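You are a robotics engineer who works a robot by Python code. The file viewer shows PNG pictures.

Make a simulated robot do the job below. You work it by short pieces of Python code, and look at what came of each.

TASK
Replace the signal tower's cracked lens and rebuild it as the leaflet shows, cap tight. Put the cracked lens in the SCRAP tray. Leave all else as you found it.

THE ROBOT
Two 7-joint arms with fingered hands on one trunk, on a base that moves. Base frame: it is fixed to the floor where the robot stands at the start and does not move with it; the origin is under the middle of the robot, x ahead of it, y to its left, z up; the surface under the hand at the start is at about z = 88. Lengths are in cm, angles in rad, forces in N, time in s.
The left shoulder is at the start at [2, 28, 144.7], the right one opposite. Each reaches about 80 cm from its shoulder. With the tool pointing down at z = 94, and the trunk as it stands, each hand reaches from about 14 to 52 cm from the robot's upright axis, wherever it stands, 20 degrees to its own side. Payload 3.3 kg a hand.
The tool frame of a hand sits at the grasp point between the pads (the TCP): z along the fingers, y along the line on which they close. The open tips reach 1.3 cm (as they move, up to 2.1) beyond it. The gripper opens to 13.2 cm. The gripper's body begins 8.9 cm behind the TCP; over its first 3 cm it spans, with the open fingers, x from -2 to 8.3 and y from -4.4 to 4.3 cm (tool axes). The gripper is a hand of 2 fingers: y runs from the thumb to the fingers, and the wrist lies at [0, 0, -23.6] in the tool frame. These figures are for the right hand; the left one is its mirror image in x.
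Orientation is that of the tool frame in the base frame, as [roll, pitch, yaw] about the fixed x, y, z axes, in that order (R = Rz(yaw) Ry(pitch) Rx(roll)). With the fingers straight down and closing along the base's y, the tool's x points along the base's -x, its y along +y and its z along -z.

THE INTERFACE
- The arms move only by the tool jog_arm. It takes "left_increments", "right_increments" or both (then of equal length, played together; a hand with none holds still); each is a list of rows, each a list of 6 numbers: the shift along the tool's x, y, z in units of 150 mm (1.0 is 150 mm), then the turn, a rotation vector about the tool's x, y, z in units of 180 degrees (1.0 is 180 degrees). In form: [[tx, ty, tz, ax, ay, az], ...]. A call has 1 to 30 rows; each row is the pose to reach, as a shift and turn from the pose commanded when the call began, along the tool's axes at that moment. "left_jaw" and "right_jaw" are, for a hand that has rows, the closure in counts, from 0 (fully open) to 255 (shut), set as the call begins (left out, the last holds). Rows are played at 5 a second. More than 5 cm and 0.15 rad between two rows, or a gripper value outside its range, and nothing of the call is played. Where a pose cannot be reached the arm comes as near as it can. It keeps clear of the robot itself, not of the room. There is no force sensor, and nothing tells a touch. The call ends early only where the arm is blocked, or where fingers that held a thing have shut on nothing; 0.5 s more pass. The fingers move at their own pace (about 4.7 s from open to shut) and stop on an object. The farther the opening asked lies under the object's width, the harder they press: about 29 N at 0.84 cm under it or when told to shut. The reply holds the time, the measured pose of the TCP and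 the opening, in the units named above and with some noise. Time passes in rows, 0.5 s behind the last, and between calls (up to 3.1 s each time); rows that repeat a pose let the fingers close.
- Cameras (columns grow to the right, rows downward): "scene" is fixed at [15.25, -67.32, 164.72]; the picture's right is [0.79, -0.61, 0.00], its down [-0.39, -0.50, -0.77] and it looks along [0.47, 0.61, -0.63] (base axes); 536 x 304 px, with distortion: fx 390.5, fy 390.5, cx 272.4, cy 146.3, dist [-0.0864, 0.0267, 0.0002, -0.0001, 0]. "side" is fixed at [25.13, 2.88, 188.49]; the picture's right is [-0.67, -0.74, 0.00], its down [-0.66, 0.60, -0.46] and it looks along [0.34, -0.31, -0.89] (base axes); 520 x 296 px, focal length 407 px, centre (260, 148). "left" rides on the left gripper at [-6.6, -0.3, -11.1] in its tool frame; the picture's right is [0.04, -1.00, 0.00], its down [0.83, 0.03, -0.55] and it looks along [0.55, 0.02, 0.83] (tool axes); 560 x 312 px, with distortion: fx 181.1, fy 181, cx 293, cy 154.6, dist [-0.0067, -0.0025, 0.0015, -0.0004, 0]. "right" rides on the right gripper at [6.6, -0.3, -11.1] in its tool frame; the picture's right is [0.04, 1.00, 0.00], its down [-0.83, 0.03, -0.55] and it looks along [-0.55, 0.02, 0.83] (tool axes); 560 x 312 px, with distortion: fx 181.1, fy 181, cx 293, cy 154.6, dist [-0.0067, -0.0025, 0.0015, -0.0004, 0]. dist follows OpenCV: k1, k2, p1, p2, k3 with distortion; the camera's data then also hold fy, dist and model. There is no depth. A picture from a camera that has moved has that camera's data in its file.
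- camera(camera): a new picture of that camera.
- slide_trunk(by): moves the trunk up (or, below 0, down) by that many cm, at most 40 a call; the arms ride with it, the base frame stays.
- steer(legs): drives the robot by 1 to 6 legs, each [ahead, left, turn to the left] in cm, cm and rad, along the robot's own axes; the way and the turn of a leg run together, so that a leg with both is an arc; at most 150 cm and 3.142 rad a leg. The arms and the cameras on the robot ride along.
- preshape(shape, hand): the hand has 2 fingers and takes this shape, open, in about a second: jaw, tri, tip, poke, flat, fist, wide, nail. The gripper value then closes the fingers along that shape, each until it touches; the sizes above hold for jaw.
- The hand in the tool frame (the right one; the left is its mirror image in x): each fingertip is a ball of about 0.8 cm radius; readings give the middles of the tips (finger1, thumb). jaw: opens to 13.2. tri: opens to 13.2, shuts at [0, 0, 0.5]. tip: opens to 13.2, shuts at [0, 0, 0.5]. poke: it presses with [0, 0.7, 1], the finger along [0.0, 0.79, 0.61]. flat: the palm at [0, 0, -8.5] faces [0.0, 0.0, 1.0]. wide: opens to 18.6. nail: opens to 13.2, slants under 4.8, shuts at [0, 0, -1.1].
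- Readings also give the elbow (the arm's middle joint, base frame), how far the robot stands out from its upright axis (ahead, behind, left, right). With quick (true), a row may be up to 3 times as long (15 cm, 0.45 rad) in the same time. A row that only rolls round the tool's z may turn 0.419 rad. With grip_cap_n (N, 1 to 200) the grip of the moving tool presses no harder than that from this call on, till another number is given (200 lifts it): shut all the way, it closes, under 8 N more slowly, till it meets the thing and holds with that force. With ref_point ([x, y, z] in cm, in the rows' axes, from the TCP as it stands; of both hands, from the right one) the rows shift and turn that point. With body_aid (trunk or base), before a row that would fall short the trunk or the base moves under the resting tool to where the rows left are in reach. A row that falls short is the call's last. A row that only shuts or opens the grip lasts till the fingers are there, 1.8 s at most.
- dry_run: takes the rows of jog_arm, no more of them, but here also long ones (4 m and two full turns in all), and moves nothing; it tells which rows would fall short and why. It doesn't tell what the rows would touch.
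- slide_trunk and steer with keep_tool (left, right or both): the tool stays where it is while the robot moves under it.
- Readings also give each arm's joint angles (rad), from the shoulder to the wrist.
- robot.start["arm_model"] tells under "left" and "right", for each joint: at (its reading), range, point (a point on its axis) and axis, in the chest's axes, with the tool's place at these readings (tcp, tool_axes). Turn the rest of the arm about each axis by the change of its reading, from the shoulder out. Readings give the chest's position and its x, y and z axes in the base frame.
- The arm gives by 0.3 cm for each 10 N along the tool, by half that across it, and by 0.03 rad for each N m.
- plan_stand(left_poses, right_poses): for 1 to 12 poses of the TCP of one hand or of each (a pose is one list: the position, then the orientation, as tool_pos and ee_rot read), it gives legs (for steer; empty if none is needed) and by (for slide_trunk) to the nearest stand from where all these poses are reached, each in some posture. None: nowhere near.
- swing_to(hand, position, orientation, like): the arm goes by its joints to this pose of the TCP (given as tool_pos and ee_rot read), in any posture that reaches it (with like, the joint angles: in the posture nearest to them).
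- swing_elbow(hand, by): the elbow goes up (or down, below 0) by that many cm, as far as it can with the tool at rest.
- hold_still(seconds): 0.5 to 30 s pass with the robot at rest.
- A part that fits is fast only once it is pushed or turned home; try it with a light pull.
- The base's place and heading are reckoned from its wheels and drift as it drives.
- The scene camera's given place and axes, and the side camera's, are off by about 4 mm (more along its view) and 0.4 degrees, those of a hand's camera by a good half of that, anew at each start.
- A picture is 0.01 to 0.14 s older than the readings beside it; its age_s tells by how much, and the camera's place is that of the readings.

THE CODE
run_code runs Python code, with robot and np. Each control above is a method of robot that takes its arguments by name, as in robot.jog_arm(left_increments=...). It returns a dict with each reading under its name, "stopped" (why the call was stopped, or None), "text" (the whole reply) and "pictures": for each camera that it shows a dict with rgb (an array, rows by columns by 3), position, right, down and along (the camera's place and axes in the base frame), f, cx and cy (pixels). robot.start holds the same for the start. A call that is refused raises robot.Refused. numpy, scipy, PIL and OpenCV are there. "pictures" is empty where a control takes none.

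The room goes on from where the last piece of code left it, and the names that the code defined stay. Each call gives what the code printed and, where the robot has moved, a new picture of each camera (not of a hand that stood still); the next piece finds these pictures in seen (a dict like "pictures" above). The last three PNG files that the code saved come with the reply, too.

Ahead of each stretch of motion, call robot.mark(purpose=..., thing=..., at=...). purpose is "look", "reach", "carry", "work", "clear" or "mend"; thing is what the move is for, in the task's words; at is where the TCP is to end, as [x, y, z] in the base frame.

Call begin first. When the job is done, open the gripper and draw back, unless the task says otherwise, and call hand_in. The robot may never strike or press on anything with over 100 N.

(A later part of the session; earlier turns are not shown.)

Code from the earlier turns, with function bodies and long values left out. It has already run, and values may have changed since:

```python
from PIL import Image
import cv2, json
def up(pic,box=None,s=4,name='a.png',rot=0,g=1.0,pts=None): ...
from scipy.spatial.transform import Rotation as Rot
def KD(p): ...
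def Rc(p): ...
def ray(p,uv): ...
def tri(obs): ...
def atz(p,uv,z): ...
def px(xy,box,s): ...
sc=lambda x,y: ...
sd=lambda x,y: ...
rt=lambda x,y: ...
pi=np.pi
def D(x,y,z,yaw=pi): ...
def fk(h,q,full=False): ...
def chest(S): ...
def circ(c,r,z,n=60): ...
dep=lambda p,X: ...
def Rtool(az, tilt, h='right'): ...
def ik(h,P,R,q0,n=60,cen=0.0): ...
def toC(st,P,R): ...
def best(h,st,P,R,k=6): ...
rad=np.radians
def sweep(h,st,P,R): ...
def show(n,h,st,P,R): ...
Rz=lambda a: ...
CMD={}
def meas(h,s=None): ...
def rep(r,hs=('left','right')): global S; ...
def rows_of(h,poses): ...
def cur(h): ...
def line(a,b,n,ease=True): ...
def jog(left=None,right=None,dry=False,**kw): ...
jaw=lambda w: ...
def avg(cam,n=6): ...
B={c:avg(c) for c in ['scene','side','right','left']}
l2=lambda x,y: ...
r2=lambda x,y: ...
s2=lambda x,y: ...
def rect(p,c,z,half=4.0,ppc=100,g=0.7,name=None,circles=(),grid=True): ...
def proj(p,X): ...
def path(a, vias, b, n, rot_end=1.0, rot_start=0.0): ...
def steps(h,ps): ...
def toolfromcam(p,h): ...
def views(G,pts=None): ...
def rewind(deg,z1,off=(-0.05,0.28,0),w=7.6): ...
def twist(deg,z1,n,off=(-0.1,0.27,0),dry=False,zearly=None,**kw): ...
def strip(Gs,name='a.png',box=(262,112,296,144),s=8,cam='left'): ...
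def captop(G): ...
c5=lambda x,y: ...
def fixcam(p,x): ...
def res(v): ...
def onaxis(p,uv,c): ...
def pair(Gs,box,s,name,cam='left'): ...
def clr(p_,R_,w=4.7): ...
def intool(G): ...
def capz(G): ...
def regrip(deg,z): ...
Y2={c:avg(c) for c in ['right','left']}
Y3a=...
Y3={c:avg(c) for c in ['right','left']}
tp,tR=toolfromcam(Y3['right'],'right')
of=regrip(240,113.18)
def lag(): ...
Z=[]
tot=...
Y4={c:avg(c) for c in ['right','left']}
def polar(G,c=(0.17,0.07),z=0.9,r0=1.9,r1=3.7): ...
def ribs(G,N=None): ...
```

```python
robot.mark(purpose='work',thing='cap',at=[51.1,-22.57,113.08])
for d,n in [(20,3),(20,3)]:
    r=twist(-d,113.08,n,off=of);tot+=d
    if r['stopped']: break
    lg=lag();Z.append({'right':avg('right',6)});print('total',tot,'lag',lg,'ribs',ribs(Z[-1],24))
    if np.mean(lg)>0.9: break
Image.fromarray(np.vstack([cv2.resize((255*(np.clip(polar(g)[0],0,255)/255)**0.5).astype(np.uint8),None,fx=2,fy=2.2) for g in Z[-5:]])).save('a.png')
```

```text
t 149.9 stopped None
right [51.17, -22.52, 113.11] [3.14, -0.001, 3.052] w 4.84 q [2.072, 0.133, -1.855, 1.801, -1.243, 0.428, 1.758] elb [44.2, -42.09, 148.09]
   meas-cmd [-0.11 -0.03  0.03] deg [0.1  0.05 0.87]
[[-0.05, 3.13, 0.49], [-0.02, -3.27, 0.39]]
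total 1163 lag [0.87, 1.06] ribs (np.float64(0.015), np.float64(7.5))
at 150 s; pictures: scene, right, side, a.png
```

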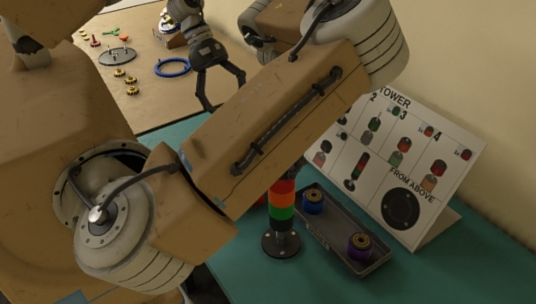

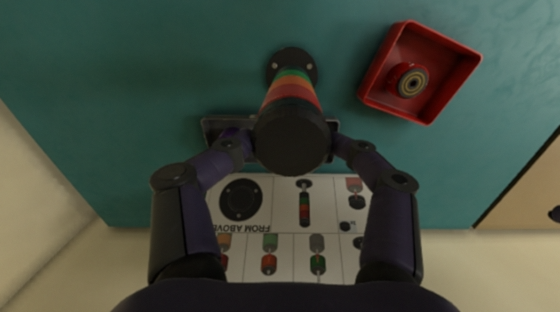

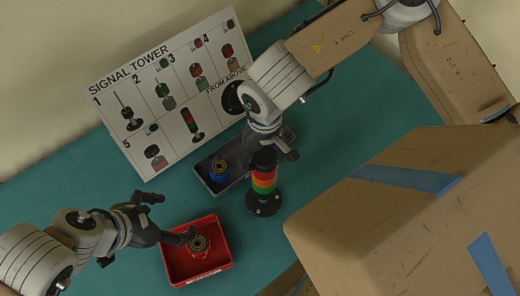

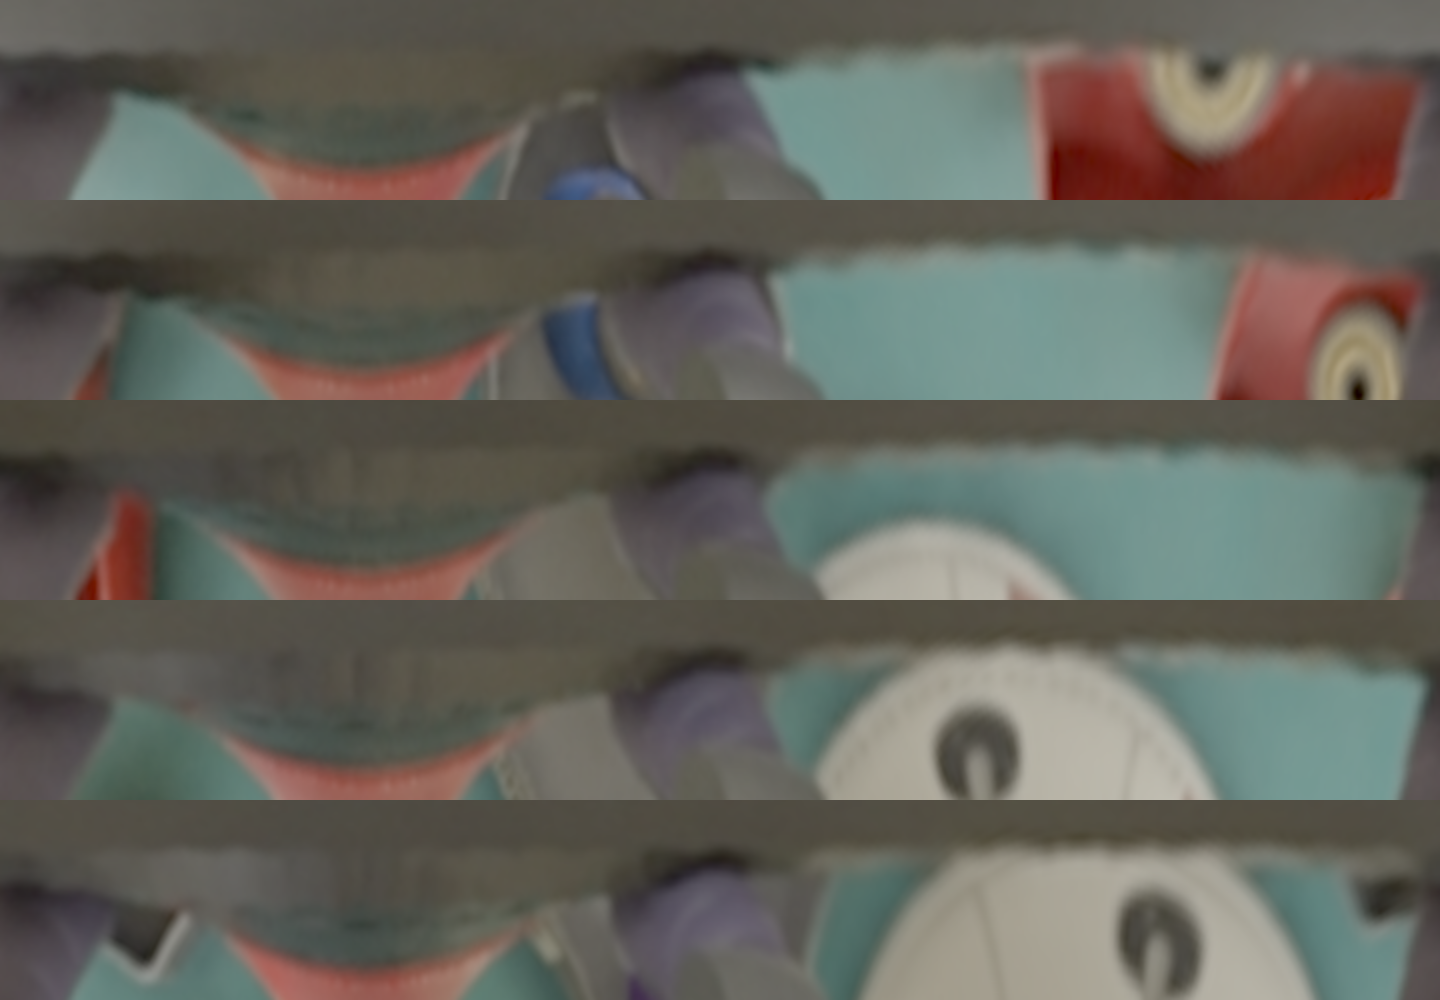

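```python
robot.mark(purpose='work',thing='cap',at=[51.1,-22.57,113.08])
r=twist(-20,113.08,4,off=of);tot+=20
if not r['stopped']:
    lg=lag();Z.append({'right':avg('right',6)});print('total',tot,'lag',lg,'ribs',ribs(Z[-1],24))
Image.fromarray(np.vstack([cv2.resize((255*(np.clip(polar(g)[0],0,255)/255)**0.5).astype(np.uint8),None,fx=2,fy=2.2) for g in Z[-4:]])).save('a.png')
Y5={'left':avg('left')};pair([Y3,Y5],(252,120,304,200),11,'b.png')
```

```text
t 151.0 stopped None
right [51.12, -22.55, 113.08] [3.14, 0.002, 2.719] w 4.84 q [2.087, 0.127, -1.88, 1.806, -1.218, 0.435, 2.101] elb [44.17, -42.04, 148.37]
   meas-cmd [-0.17  0.01  0.  ] deg [ 0.03 -0.14  1.79]
[[-0.05, 3.13, 0.49], [-0.02, -3.27, 0.39]]
total 1183 lag [1.79, 1.75] ribs (np.float64(0.003), np.float64(6.0))
at 151 s; pictures: scene, right, side, a.png, b.png
```

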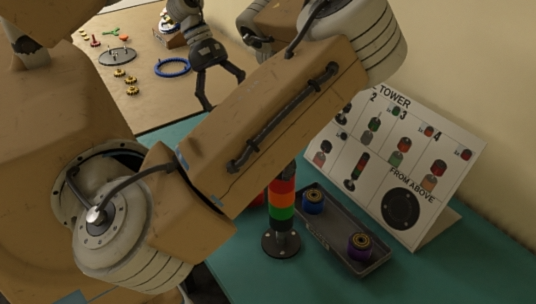

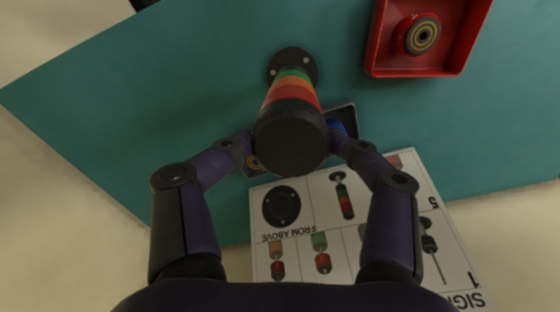

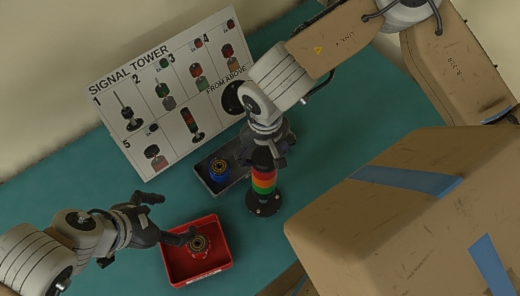

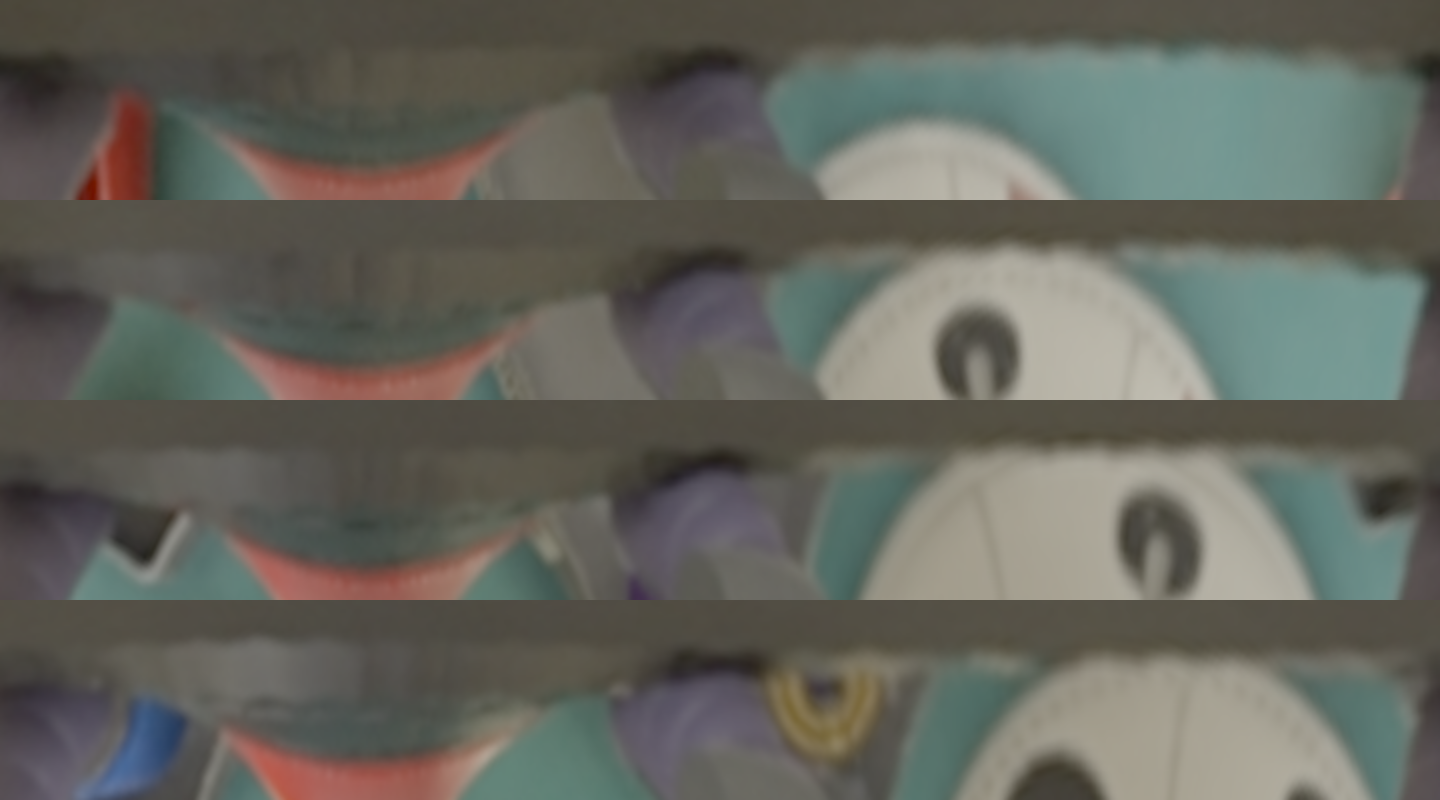

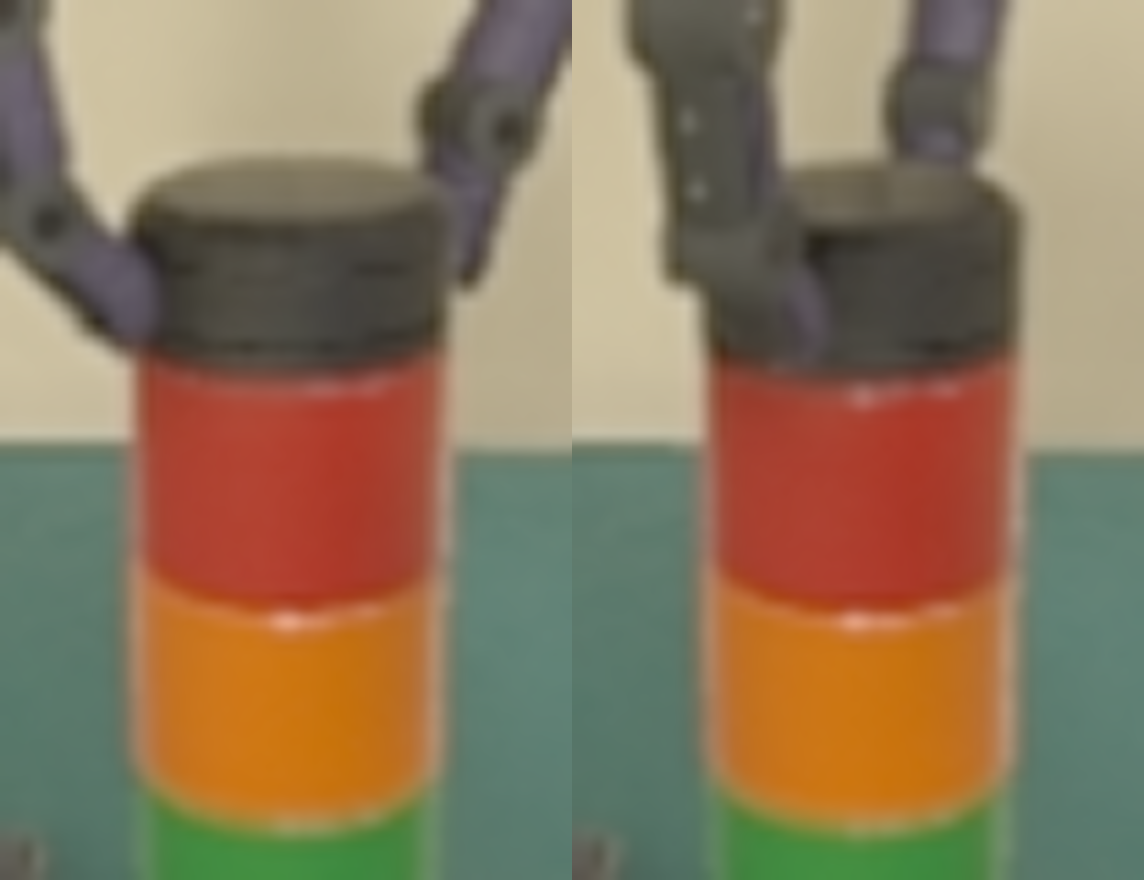

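```python
p0,R0=cur('right');pe=np.array([51,-36,122.])
Rp=[(p0,R0),(p0+[0,0,0.05],R0),(p0+[0,0,0.2],R0),(p0+[0,0,0.7],R0)]
Rp+=path(Rp[-1],[p0+[0,0,8]],(pe,R0),11)
jog(right=Rp,dry=True)
robot.mark(purpose='clear',thing='cap',at=list(map(float,pe)))
r=jog(right=Rp,right_jaw=jaw(11))
F_={c:avg(c) for c in ['right','left','side','scene']}
pair([Y3,F_],(245,85,310,200),8,'a.png');print(capz(Y3),capz(F_),sep='\n')
pair([B,F_],(150,100,310,296),4,'b.png','side')
up(F_['right'],None,2,'c.png',g=0.6)
```

```text
every row is in reach
right fingertips at the last pose, as now bent (base frame): [[52.3, -33.2, 121.5], [49.5, -39.0, 121.6]]
t 156.1 stopped None
right [51.01, -36.1, 122.01] [-3.14, 0.004, 2.689] w 10.78 q [2.452, 0.492, -2.073, 1.962, -1.248, 0.677, 1.836] elb [36.35, -52.42, 154.38]
   meas-cmd [ 0.01 -0.1   0.01] deg [-0.18 -0.17  0.07]
[0.19 0.23 0.38 0.48 0.49 0.51 0.53 0.68 0.95 0.98 0.98 0.98 0.98 0.99]
[0.2  0.29 0.42 0.45 0.47 0.48 0.54 0.75 0.96 0.98 0.97 0.98 0.99 0.99]
at 156 s; pictures: scene, right, side, a.png, b.png, c.png
```

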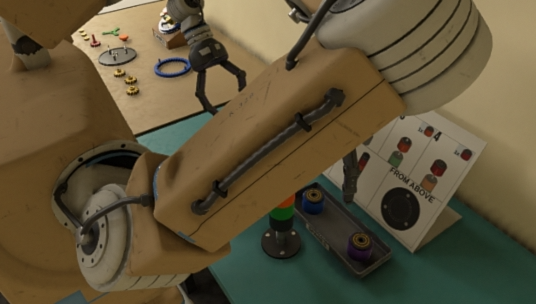

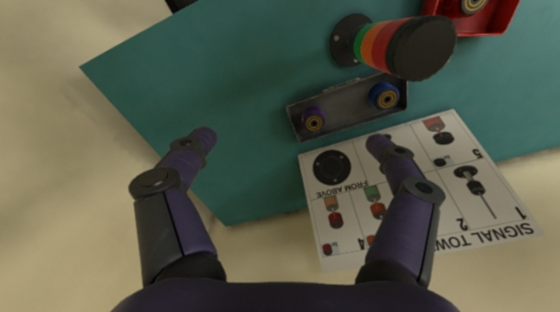

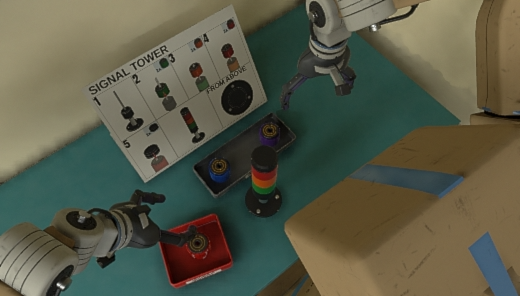

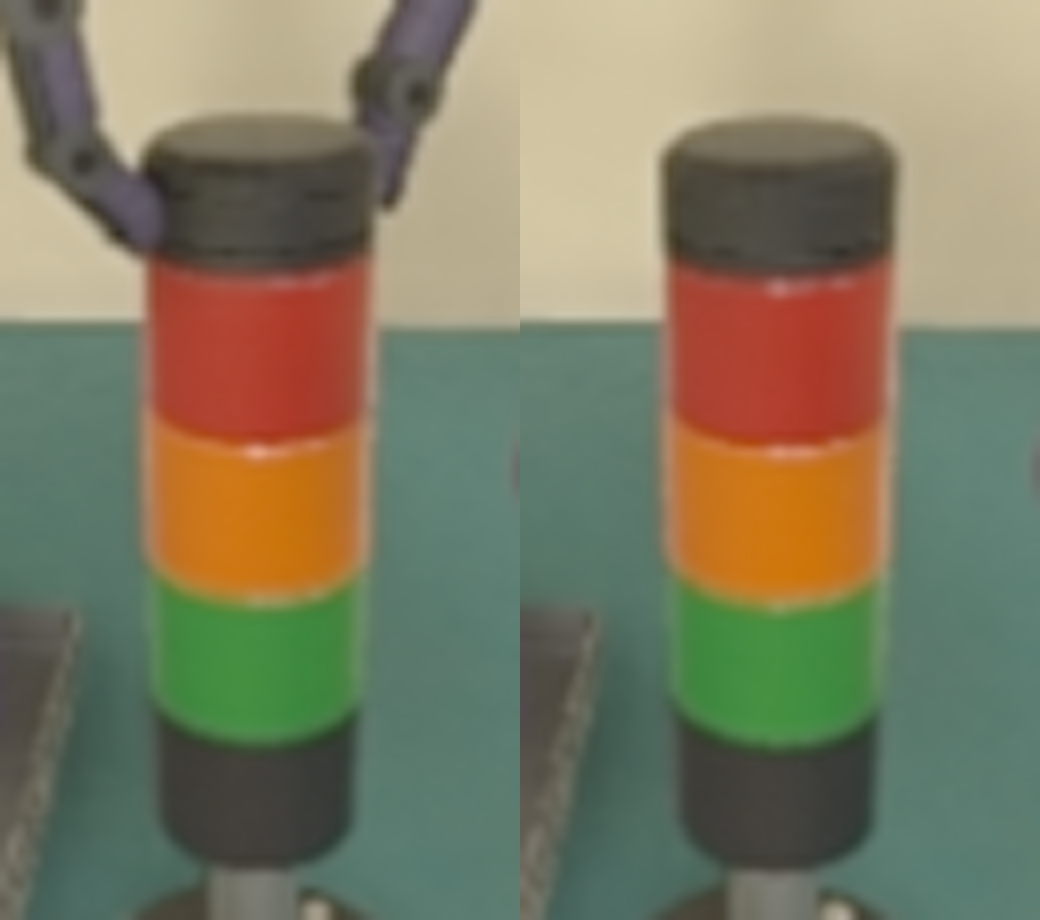

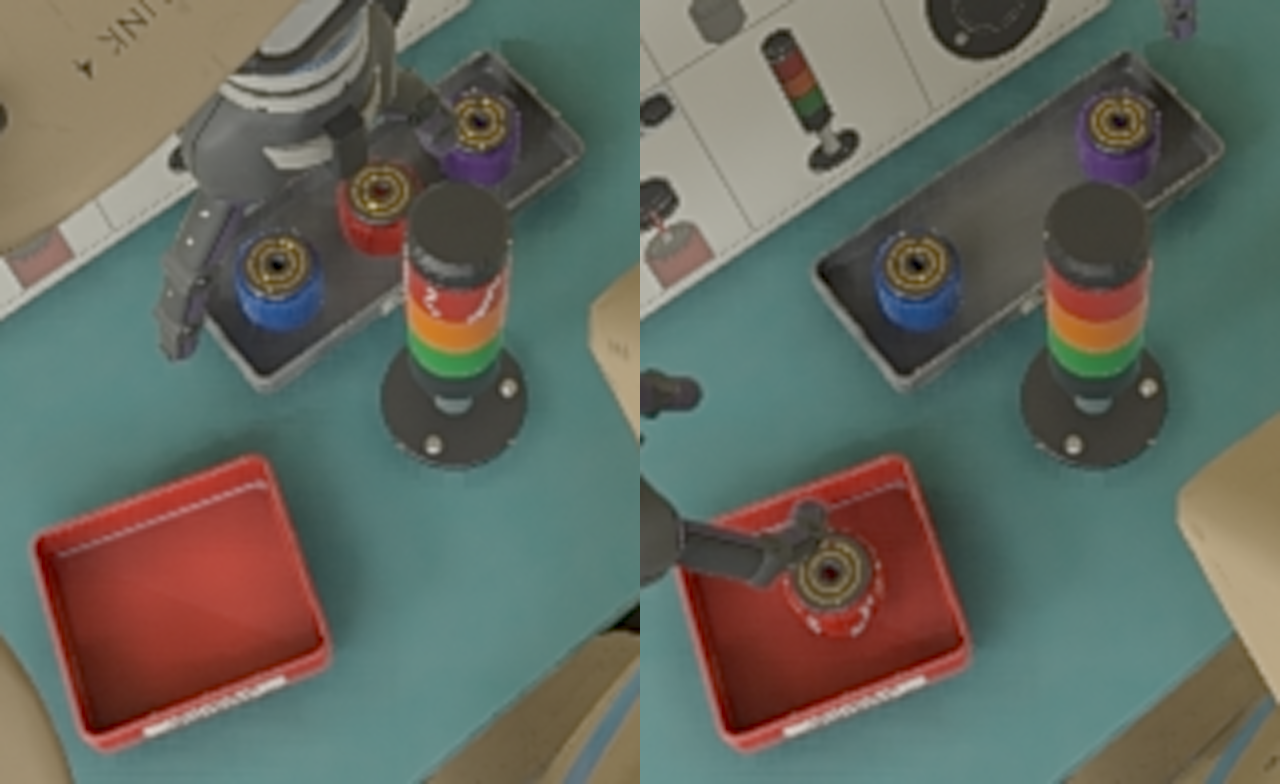

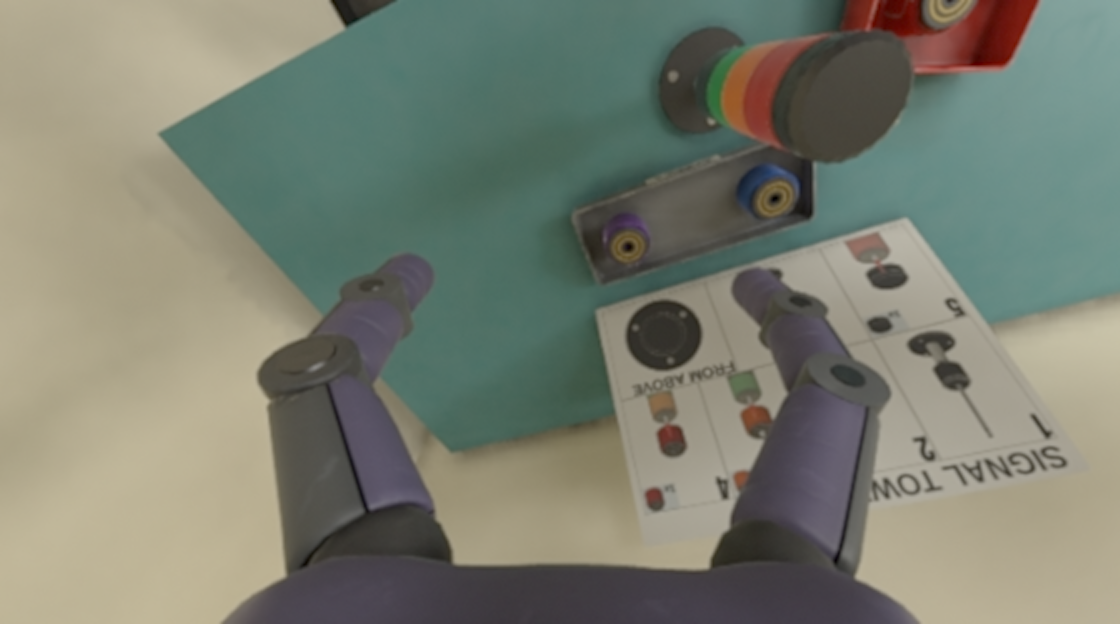

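Request:
hand_in()

```text
Handed in.
```

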